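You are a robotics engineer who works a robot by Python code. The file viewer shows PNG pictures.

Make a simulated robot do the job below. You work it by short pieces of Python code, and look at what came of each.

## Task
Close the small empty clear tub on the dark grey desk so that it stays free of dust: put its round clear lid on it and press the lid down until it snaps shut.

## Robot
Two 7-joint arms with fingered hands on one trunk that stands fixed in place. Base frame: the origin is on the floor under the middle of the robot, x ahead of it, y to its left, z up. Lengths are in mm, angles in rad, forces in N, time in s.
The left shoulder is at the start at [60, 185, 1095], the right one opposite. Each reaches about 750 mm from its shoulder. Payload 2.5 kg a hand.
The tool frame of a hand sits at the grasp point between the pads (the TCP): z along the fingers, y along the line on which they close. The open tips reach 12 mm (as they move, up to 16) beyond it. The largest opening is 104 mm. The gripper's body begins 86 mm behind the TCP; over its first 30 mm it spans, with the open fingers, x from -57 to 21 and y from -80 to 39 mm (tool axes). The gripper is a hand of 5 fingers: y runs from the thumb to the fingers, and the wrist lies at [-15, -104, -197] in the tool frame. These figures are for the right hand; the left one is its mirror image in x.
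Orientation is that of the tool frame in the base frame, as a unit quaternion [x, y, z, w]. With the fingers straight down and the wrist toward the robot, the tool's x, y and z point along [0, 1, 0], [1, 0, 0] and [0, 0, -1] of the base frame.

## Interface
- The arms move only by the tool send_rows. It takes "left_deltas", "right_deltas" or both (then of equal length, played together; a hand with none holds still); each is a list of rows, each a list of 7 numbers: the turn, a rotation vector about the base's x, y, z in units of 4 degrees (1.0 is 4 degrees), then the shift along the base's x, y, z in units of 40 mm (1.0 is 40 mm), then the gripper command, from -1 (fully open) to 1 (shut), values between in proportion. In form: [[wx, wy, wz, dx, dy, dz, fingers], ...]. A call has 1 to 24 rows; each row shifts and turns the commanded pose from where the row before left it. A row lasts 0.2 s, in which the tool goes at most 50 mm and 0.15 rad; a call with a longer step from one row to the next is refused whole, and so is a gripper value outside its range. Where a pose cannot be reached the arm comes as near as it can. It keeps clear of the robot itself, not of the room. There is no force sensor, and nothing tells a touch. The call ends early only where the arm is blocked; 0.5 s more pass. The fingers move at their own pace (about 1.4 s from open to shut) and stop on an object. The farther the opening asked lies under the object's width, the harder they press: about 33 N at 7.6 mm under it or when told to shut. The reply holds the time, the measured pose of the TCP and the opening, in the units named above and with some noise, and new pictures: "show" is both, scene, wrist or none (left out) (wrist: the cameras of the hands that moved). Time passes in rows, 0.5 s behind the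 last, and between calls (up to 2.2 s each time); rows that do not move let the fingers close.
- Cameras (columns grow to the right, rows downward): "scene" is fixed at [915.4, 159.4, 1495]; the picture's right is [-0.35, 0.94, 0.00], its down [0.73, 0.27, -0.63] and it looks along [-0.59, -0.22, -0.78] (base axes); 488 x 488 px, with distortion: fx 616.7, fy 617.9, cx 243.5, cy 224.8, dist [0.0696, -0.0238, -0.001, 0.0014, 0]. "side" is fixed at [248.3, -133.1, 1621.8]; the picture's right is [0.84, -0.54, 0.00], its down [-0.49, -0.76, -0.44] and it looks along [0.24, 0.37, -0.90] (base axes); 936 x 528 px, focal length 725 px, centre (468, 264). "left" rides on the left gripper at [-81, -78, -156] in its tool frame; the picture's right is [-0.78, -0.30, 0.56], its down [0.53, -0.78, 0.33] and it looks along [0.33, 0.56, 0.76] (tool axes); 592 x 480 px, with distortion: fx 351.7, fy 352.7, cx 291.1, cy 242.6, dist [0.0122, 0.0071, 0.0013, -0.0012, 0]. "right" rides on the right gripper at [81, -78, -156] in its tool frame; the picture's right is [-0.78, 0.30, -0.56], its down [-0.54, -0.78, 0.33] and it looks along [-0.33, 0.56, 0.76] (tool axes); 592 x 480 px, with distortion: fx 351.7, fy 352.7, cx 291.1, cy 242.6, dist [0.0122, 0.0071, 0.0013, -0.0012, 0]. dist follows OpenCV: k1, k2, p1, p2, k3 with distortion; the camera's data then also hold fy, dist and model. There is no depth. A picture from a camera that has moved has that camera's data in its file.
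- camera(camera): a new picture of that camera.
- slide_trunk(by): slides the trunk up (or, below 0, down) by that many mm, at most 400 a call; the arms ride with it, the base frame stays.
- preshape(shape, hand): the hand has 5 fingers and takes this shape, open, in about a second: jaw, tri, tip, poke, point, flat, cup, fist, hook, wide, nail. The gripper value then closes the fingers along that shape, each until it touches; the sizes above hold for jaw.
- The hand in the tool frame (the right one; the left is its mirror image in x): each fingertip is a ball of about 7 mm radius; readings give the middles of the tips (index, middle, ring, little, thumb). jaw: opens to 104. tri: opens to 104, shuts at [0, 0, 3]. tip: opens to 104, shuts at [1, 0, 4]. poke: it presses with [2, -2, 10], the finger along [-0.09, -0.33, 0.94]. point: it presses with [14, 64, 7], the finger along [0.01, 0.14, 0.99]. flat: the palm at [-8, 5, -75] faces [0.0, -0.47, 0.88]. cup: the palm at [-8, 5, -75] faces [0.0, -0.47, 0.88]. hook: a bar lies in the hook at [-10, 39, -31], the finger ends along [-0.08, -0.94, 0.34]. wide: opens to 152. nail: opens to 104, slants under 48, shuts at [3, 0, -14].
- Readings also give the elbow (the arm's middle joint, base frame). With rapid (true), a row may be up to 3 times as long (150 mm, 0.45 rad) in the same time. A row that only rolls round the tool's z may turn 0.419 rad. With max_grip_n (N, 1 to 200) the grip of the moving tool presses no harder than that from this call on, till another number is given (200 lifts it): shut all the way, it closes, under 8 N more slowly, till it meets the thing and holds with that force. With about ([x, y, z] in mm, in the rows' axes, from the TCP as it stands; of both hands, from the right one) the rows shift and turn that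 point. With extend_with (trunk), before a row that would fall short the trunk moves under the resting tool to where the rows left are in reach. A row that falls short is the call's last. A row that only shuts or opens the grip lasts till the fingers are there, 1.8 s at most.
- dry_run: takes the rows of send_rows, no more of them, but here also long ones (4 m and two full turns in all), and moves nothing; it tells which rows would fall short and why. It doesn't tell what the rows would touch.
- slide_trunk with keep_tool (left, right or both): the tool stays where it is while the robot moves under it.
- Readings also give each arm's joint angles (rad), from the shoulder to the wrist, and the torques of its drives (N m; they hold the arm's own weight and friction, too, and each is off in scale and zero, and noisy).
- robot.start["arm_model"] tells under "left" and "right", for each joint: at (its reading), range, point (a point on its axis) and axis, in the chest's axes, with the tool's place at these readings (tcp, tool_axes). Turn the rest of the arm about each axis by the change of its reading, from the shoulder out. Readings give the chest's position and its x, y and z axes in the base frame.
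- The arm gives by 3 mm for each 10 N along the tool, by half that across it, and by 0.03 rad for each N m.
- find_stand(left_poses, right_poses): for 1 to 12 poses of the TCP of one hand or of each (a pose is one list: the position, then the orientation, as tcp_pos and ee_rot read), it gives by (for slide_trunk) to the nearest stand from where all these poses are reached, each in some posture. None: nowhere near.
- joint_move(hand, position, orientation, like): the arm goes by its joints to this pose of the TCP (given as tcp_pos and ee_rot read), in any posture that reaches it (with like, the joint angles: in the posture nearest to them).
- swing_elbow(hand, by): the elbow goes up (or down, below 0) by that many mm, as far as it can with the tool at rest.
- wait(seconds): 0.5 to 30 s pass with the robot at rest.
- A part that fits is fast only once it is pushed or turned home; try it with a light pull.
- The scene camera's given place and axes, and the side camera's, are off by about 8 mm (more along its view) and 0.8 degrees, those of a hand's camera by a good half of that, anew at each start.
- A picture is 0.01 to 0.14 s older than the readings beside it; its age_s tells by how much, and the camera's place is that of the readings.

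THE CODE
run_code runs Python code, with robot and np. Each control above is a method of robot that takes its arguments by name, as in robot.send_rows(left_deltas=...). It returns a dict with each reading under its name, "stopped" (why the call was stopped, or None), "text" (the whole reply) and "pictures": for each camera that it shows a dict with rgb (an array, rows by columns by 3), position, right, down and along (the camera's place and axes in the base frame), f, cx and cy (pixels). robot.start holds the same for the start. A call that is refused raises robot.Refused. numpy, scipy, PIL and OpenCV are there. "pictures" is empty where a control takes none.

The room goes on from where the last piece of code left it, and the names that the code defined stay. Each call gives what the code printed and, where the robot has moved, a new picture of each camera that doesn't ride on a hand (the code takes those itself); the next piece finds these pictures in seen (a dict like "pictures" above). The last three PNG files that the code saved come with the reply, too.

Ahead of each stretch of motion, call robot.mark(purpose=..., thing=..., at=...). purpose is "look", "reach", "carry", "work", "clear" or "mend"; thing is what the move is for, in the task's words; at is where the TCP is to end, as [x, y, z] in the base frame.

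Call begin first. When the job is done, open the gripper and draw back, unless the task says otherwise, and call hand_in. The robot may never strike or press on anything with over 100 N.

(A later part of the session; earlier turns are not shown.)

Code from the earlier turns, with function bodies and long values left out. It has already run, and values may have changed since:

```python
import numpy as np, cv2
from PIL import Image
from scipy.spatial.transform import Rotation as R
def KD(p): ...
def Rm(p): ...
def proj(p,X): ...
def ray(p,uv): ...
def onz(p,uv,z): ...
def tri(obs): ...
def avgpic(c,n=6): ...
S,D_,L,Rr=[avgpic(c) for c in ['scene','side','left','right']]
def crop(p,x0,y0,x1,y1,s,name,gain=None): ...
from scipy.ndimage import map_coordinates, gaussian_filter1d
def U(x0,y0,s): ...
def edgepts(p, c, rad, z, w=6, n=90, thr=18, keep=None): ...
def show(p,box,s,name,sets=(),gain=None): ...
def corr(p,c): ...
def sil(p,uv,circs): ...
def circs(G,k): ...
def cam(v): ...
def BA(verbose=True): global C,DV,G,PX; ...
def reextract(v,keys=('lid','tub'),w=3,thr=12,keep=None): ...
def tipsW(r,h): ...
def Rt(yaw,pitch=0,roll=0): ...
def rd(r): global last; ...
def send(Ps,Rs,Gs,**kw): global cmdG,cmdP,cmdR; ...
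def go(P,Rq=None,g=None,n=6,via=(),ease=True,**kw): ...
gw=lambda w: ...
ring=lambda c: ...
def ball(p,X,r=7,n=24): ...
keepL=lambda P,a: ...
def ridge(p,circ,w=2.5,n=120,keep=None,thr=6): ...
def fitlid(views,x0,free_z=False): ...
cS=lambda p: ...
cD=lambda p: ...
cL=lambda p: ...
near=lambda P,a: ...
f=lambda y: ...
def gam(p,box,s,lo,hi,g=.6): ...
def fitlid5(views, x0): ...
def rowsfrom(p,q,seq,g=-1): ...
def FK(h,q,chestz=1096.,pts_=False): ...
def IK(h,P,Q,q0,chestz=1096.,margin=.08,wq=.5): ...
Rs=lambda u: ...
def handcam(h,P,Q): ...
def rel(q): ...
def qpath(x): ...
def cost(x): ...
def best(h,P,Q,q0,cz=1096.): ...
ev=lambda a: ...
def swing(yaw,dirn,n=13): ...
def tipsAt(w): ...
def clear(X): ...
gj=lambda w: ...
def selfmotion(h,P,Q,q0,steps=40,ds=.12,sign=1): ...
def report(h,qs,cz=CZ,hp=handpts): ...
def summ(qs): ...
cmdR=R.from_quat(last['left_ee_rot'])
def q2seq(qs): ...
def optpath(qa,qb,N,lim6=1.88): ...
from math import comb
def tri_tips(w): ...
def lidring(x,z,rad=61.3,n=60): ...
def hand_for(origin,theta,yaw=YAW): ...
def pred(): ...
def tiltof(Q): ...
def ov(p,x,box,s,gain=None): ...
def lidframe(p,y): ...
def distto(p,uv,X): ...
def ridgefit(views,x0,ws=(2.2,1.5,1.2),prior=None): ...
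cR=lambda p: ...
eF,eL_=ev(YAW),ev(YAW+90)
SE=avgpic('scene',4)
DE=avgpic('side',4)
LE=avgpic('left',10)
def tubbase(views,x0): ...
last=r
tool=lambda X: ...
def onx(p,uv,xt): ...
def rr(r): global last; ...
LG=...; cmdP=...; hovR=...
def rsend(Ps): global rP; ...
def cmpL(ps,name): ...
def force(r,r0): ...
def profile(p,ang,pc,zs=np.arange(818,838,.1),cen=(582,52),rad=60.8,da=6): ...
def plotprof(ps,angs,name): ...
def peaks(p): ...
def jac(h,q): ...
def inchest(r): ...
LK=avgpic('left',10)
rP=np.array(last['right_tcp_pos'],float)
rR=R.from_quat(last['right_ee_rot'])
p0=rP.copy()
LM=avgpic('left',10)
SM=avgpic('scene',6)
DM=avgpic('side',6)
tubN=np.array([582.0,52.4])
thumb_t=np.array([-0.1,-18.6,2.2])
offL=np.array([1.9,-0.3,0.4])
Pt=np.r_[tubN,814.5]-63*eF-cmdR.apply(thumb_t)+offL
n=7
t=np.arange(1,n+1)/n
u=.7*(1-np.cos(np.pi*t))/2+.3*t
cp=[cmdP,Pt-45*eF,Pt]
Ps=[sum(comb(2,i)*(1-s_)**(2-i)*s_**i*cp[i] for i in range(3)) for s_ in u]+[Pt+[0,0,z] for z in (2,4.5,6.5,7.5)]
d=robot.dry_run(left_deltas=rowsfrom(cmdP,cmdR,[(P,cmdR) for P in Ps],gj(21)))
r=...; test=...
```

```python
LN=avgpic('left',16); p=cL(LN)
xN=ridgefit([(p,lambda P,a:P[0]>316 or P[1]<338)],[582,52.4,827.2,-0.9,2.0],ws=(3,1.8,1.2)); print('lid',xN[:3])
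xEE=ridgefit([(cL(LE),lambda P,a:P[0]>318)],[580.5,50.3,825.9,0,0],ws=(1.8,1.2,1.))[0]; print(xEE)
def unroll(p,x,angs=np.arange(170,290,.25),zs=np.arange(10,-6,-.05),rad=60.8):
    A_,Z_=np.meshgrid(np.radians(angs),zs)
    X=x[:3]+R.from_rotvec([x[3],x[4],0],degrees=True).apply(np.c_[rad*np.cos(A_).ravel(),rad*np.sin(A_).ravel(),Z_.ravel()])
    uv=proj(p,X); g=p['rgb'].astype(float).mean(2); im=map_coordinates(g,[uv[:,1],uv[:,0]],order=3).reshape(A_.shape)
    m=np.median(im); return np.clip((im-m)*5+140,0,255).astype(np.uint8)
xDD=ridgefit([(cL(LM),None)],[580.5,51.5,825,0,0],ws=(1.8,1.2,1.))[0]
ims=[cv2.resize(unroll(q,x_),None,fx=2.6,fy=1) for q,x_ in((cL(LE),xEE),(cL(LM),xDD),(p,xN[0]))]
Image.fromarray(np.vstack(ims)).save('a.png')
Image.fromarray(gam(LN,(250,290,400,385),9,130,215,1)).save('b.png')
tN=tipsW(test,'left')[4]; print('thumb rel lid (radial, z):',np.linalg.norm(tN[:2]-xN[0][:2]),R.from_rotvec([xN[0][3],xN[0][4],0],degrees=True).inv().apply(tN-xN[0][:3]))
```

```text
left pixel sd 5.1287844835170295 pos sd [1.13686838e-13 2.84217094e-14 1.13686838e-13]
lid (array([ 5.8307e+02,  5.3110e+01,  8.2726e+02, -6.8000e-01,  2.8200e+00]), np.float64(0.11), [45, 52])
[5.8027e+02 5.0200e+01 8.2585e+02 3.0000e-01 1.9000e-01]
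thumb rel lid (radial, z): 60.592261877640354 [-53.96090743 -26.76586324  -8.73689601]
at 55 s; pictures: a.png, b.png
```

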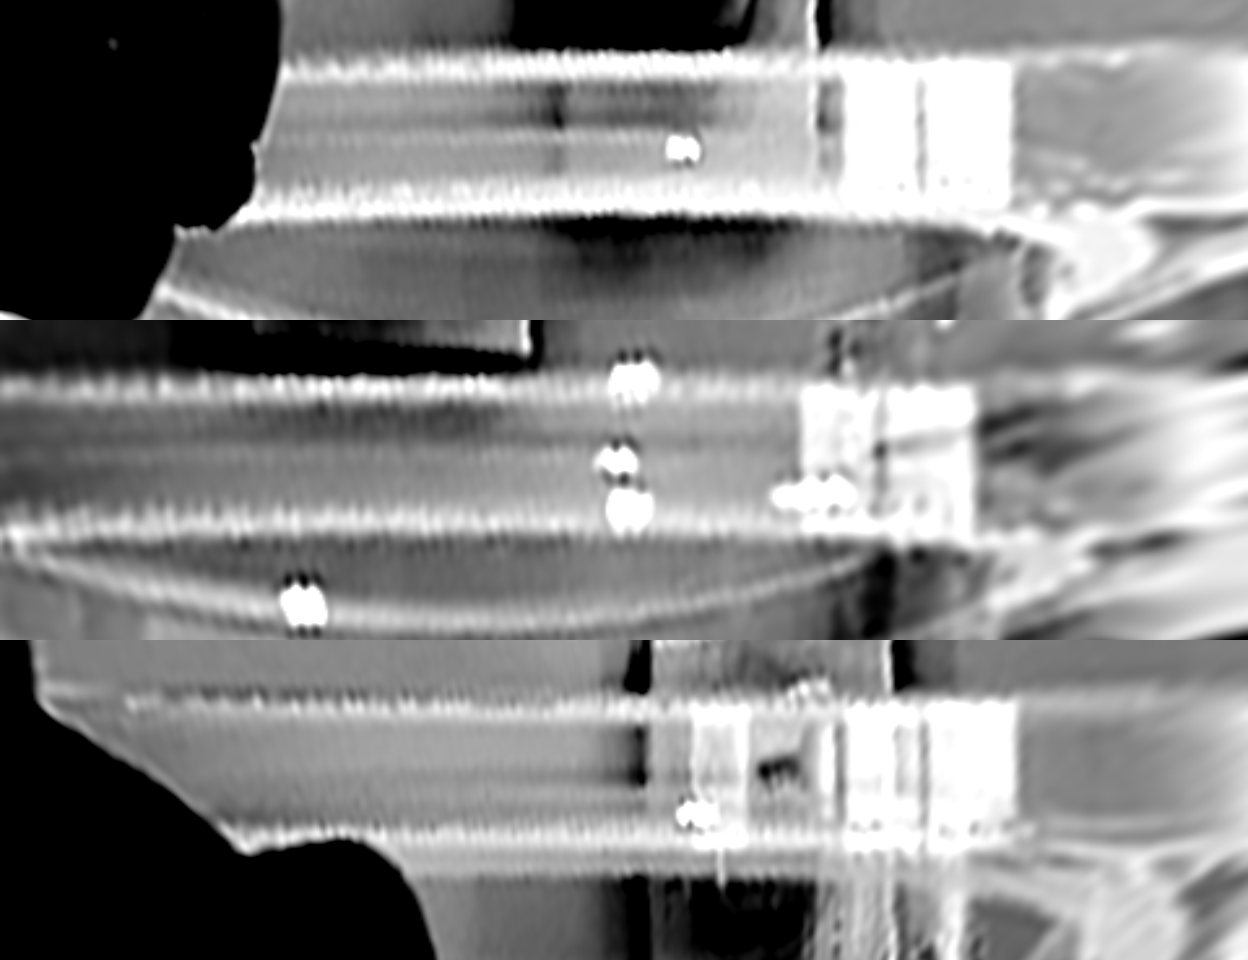

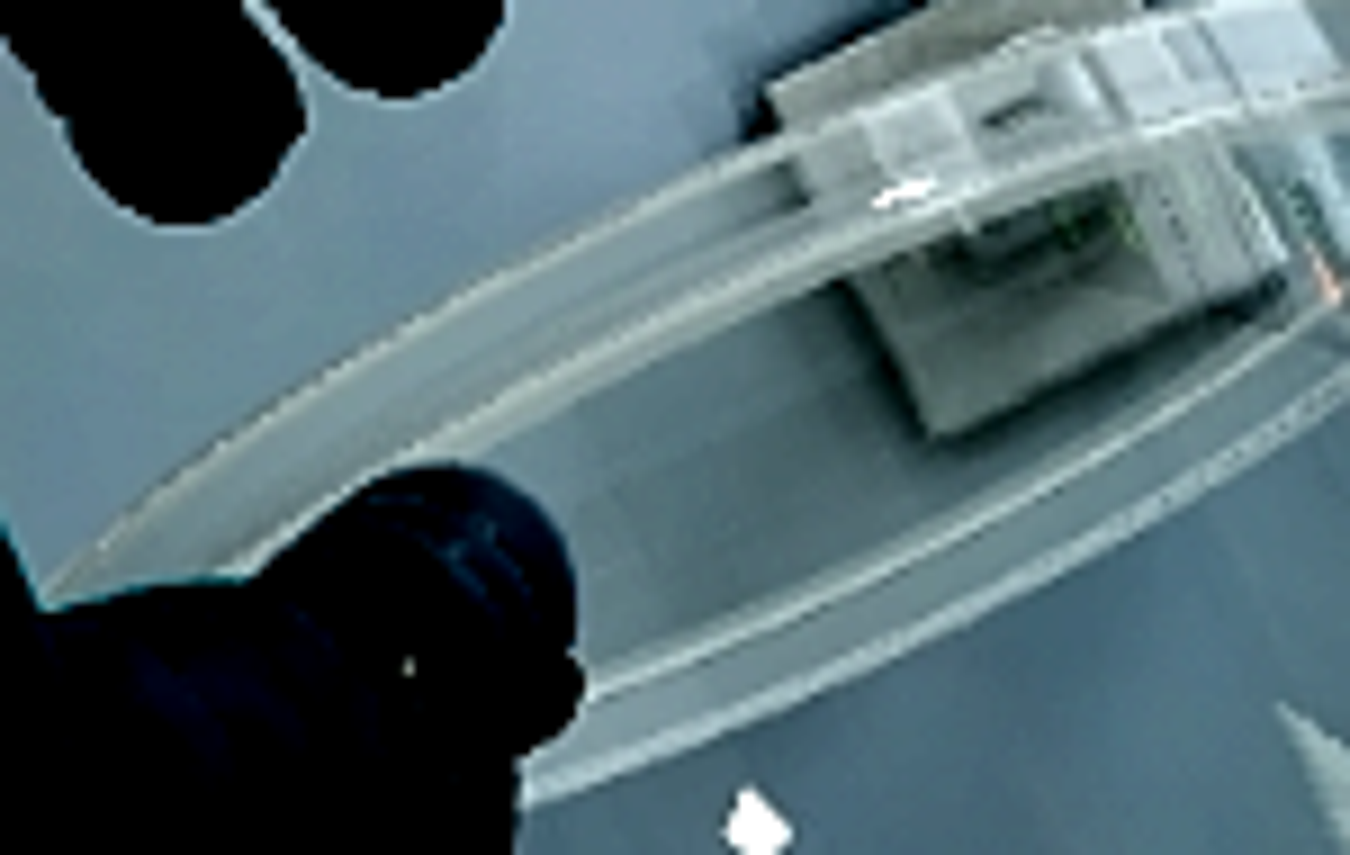

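```python
robot.mark(purpose='clear',thing='round clear lid',at=[430,15,845])
p0=cmdP.copy()
r=send([p0+[0,0,-z] for z in (2,5,7,8)],[cmdR]*4,[gj(21)]*4); down=r
LO=avgpic('left',16); SO=avgpic('scene',4)
xO=ridgefit([(cL(LO),lambda P,a:P[0]>316 or P[1]<330)],[582,52.4,825.3,0,0],ws=(3,1.8,1.2)); print('lid',xO[:3])
print('tub base',tubbase([cS(SO)],[581,52]))
a1,a2=unroll(cL(LN),xN[0]),unroll(cL(LO),xO[0])
Image.fromarray(np.vstack([cv2.resize(a_,None,fx=2.6,fy=1) for a_ in (a1,a2)])).save('a.png')
im=np.full((500,1000,3),255,np.uint8)
for a_,col in((a1,(255,0,0)),(a2,(0,0,255))):
    v=a_[:,180:232].mean(1); cv2.polylines(im,[np.c_[20+np.arange(len(v))*3,480-v*1.9].astype(np.int32)],False,col,2)
for z in range(10,-7,-1): cv2.putText(im,str(z),(15+(10-z)*60,495),0,.5,(0,0,0))
Image.fromarray(im).save('b.png')
show(LO,(230,250,520,470),5,'c.png',gain=(40,210))
```

```text
t 56.4 stopped None tcp [525.6, 27.0, 831.6] cmd [526.7  25.7 833.1] rot err deg [-0.5   0.13  0.15] w 22.4
 tips tool [[-9.3, 17.8, 3.5], [7.7, 18.7, 3.5], [24.1, -7.1, -56.3], [36.2, -7.9, -62.1], [0.3, -19.3, 3.0]]
 tips base [[534.8, 20.1, 848.4], [528.1, 35.7, 850.0], [464.0, 26.3, 832.6], [453.8, 35.1, 833.0], [525.7, 28.2, 812.1]]
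 q [0.586, -0.026, -1.421, 0.948, -1.449, -1.71, 1.922] tau [10.69, -3.04, 1.48, 4.72, -0.83, -0.49, -0.06] chest [4.5, -0.3, 1096.1]
left pixel sd 4.252497251874101 pos sd [0.00000000e+00 2.84217094e-14 2.27373675e-13]
scene pixel sd 0.615185797309441 pos sd [0. 0. 0.]
lid (array([ 5.8408e+02,  5.4380e+01,  8.2698e+02,  2.6000e-01, -6.1000e-01]), np.float64(0.07), [33, 36])
tub base (array([581.58,  52.23,  35.38]), [98])
at 56 s; pictures: scene, side, a.png, b.png, c.png
```

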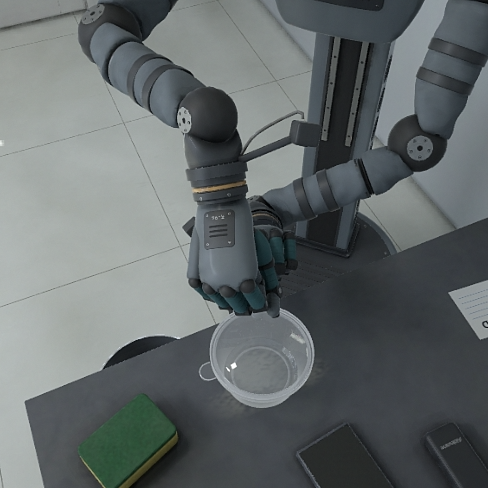

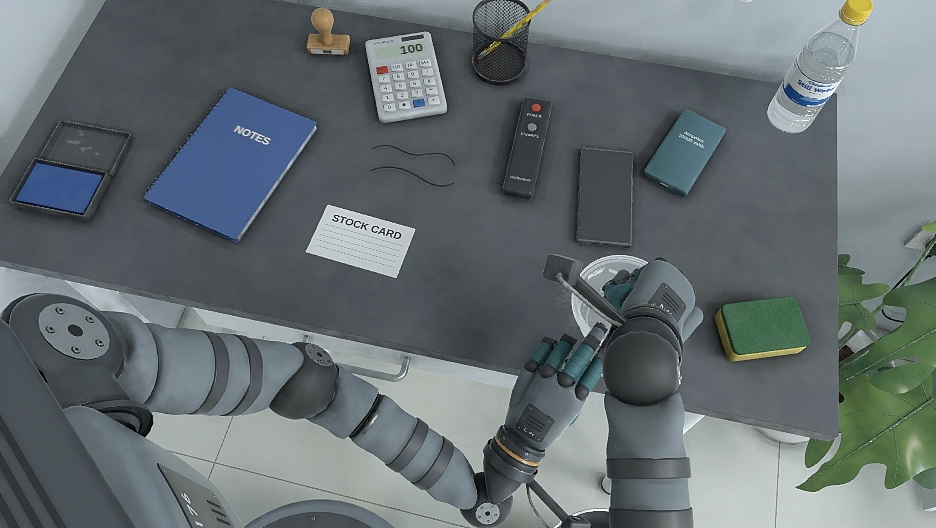

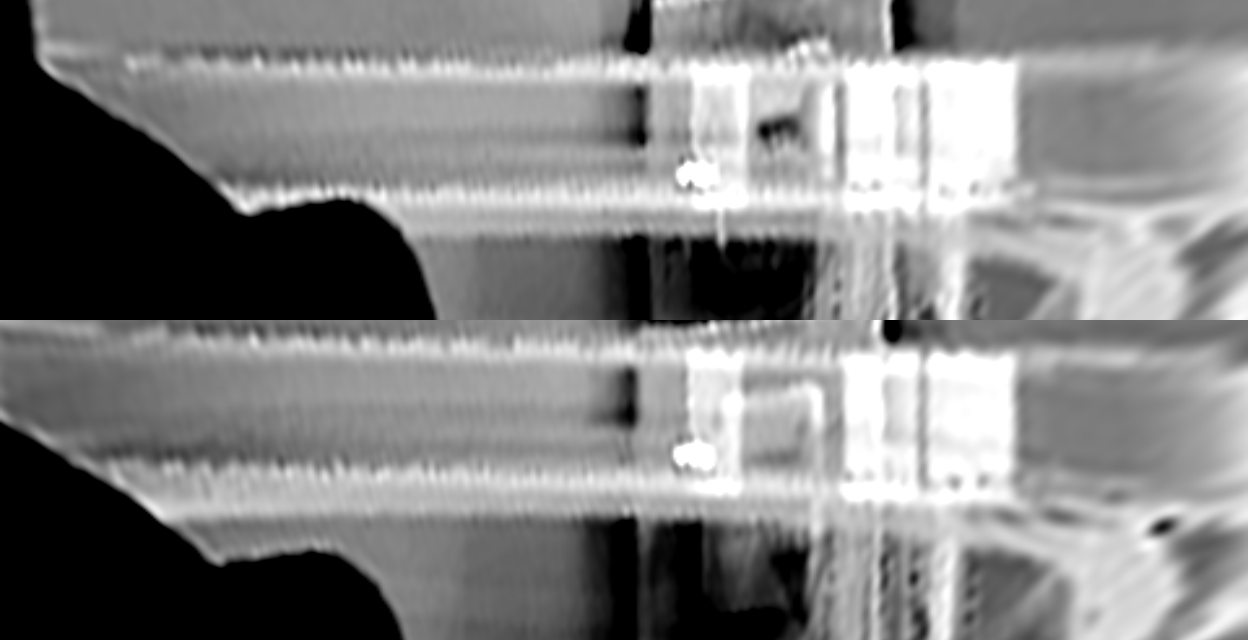

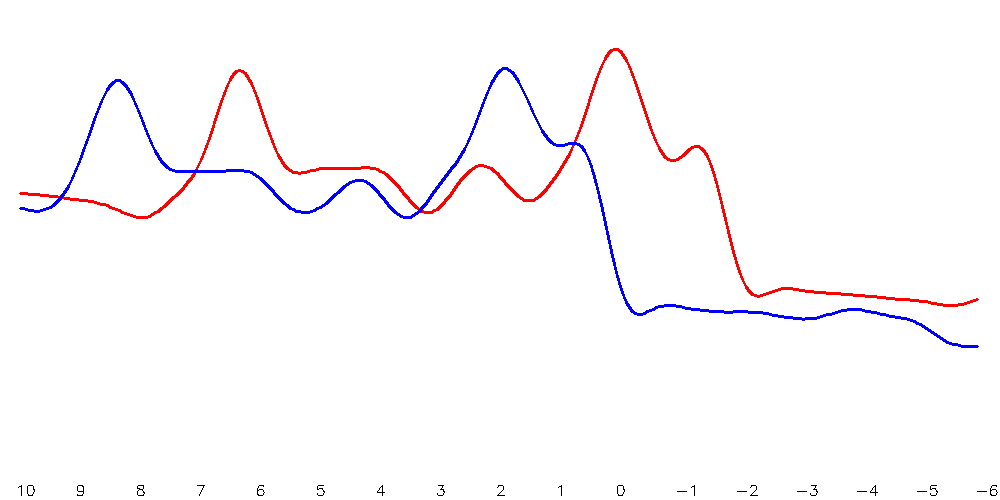

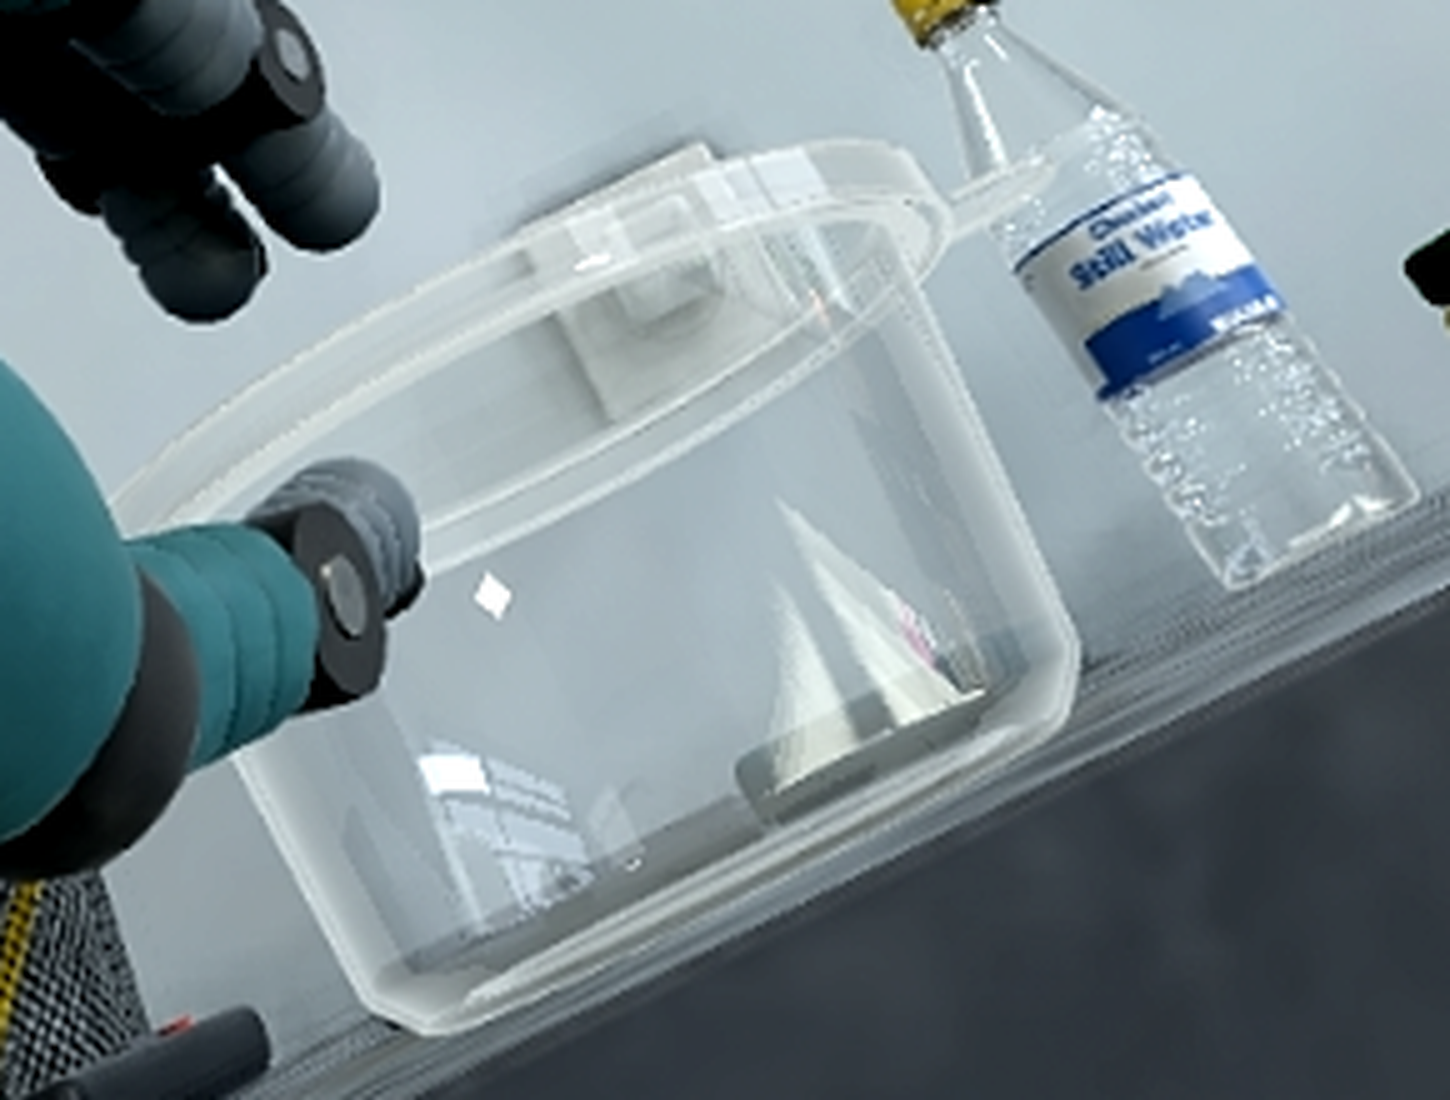

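```python
n=9; t=np.arange(1,n+1)/n; u=.7*(1-np.cos(np.pi*t))/2+.3*t
bez=lambda cp,s_:sum(comb(len(cp)-1,i)*(1-s_)**(len(cp)-1-i)*s_**i*np.array(cp[i],float) for i in range(len(cp)))
Ple=np.array([410,30,860.]); seqL=[(bez([cmdP,cmdP-60*eF,Ple],s_),cmdR) for s_ in u]
gL=[gj(21+83*np.clip((s_-.35)/.6,0,1)) for s_ in u]
Pre=np.array([505,-150,975.]); rv=(Rt(0)*rR.inv()).as_rotvec()
seqR=[(bez([rP,rP+[0,-40,60],Pre],s_),R.from_rotvec(rv*s_)*rR) for s_ in u]
rowsL=rowsfrom(cmdP,cmdR,seqL,0.); 
for row,g in zip(rowsL,gL): row[6]=float(g)
rowsR=rowsfrom(rP,rR,seqR,-1.)
d=robot.dry_run(left_deltas=rowsL,right_deltas=rowsR); print(d['text'][:80])
if 'every row' in d['text']:
    robot.mark(purpose='clear',thing='round clear lid',at=[410,30,860])
    r=robot.send_rows(left_deltas=rowsL,right_deltas=rowsR); cmdP=Ple; rP,rR=seqR[-1]; rr(r)
    r=robot.preshape(shape='jaw',hand='right'); print(r['left_gripper_width'],r['right_gripper_width'],r['left_tcp_pos'],r['right_tcp_pos'])
    SP=avgpic('scene',4); DP=avgpic('side',4); LP=avgpic('left',4)
    print('lid',fitlid5([(cS(SP),lambda P,a:P[1]<388),(cD(DP),lambda P,a:P[1]<325 or P[0]>655)],[582,52.4,825,0,0])[:3],'tub',tubbase([cS(SP),cD(DP)],[582,52]))
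    Image.fromarray(np.hstack([show(SP,(190,290,330,420),5,None),show(DP,(560,240,700,370),5,None)])).save('a.png')
    diff=np.abs(DP['rgb'].astype(int)-D_['rgb'].astype(int)).max(2); Image.fromarray(np.clip(diff*4,0,255).astype(np.uint8)).save('b.png')
```

```text
every row is in reach
left fingertips at the last pose, as now bent (base frame)
t 58.7 None tcp [502.5, -153.1, 964.7] cmd [ 505. -150.  975.] rot err [-0.57  0.89 -0.16] []
 tips [[6.3, -4.6, -57.7], [-8.7, -6.8, -57.1], [-24.6, -9.9, -63.5], [-36.6, -9.2, -67.2], [18.7, 17.3, -18.8]] 
 q [1.421, 0.78, -1.112, 1.866, -2.124, 1.602, -2.194] tau [10.34, 0.05, 5.77, 0.04, -0.45, -0.36, -0.06] chest [3.8, -0.2, 1095.1] left [409.3, 29.5, 858.9]
101.8 96.9 [409.6, 29.4, 859.0] [502.0, -152.6, 964.9]
scene pixel sd 0.6151324096420128 pos sd [0. 0. 0.]
side pixel sd 0.6425238130425004 pos sd [0. 0. 0.]
left pixel sd 6.189885811592549 pos sd [0. 0. 0.]
lid (array([ 5.8197e+02,  5.2830e+01,  8.2513e+02, -2.8000e-01,  2.3000e-01]), array([0.07, 0.05, 0.1 , 0.23, 0.18]), np.float64(0.10147901673228515)) tub (array([581.82,  52.24,  35.51]), [100, 101])
at 60 s; pictures: scene, side, a.png, b.png
```

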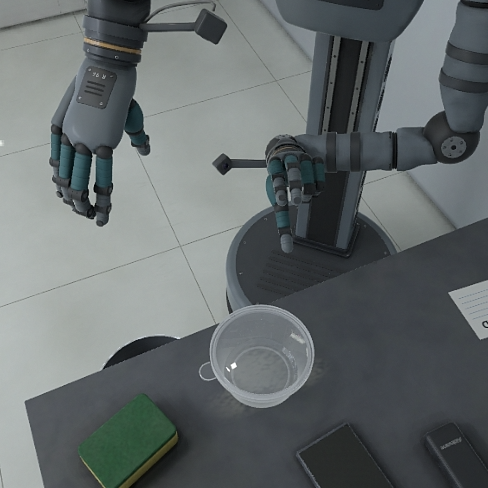

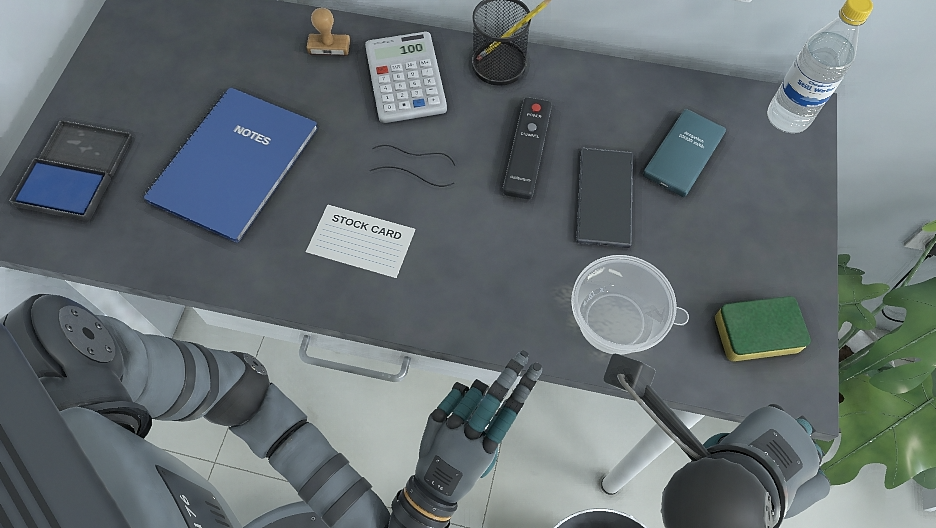

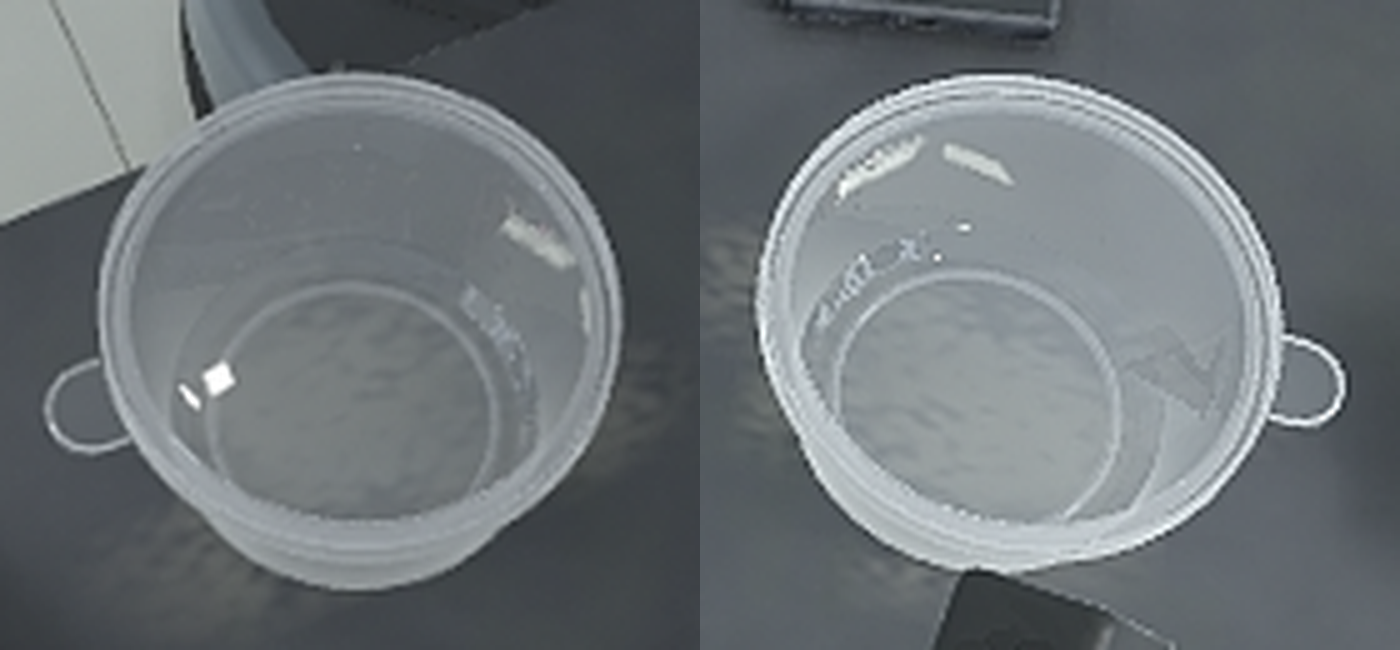

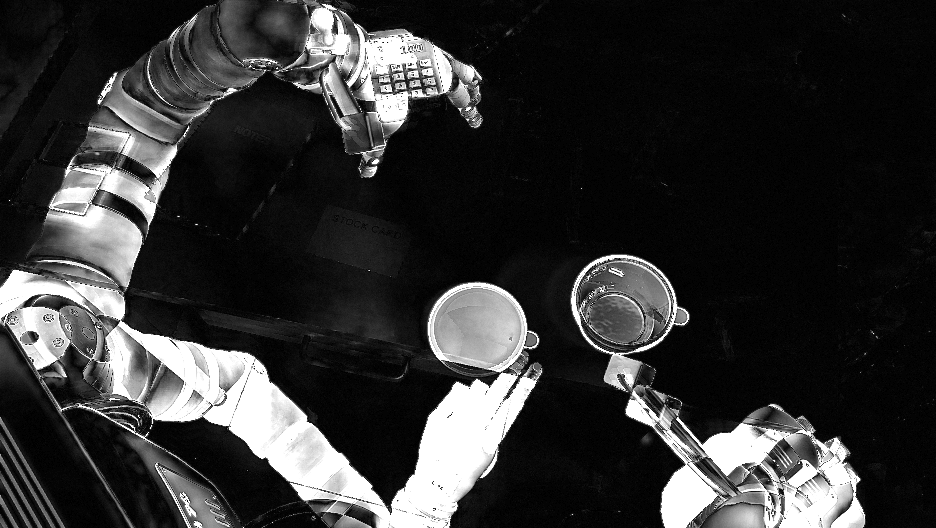

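Request:
hand_in()

```text
Handed in.
```

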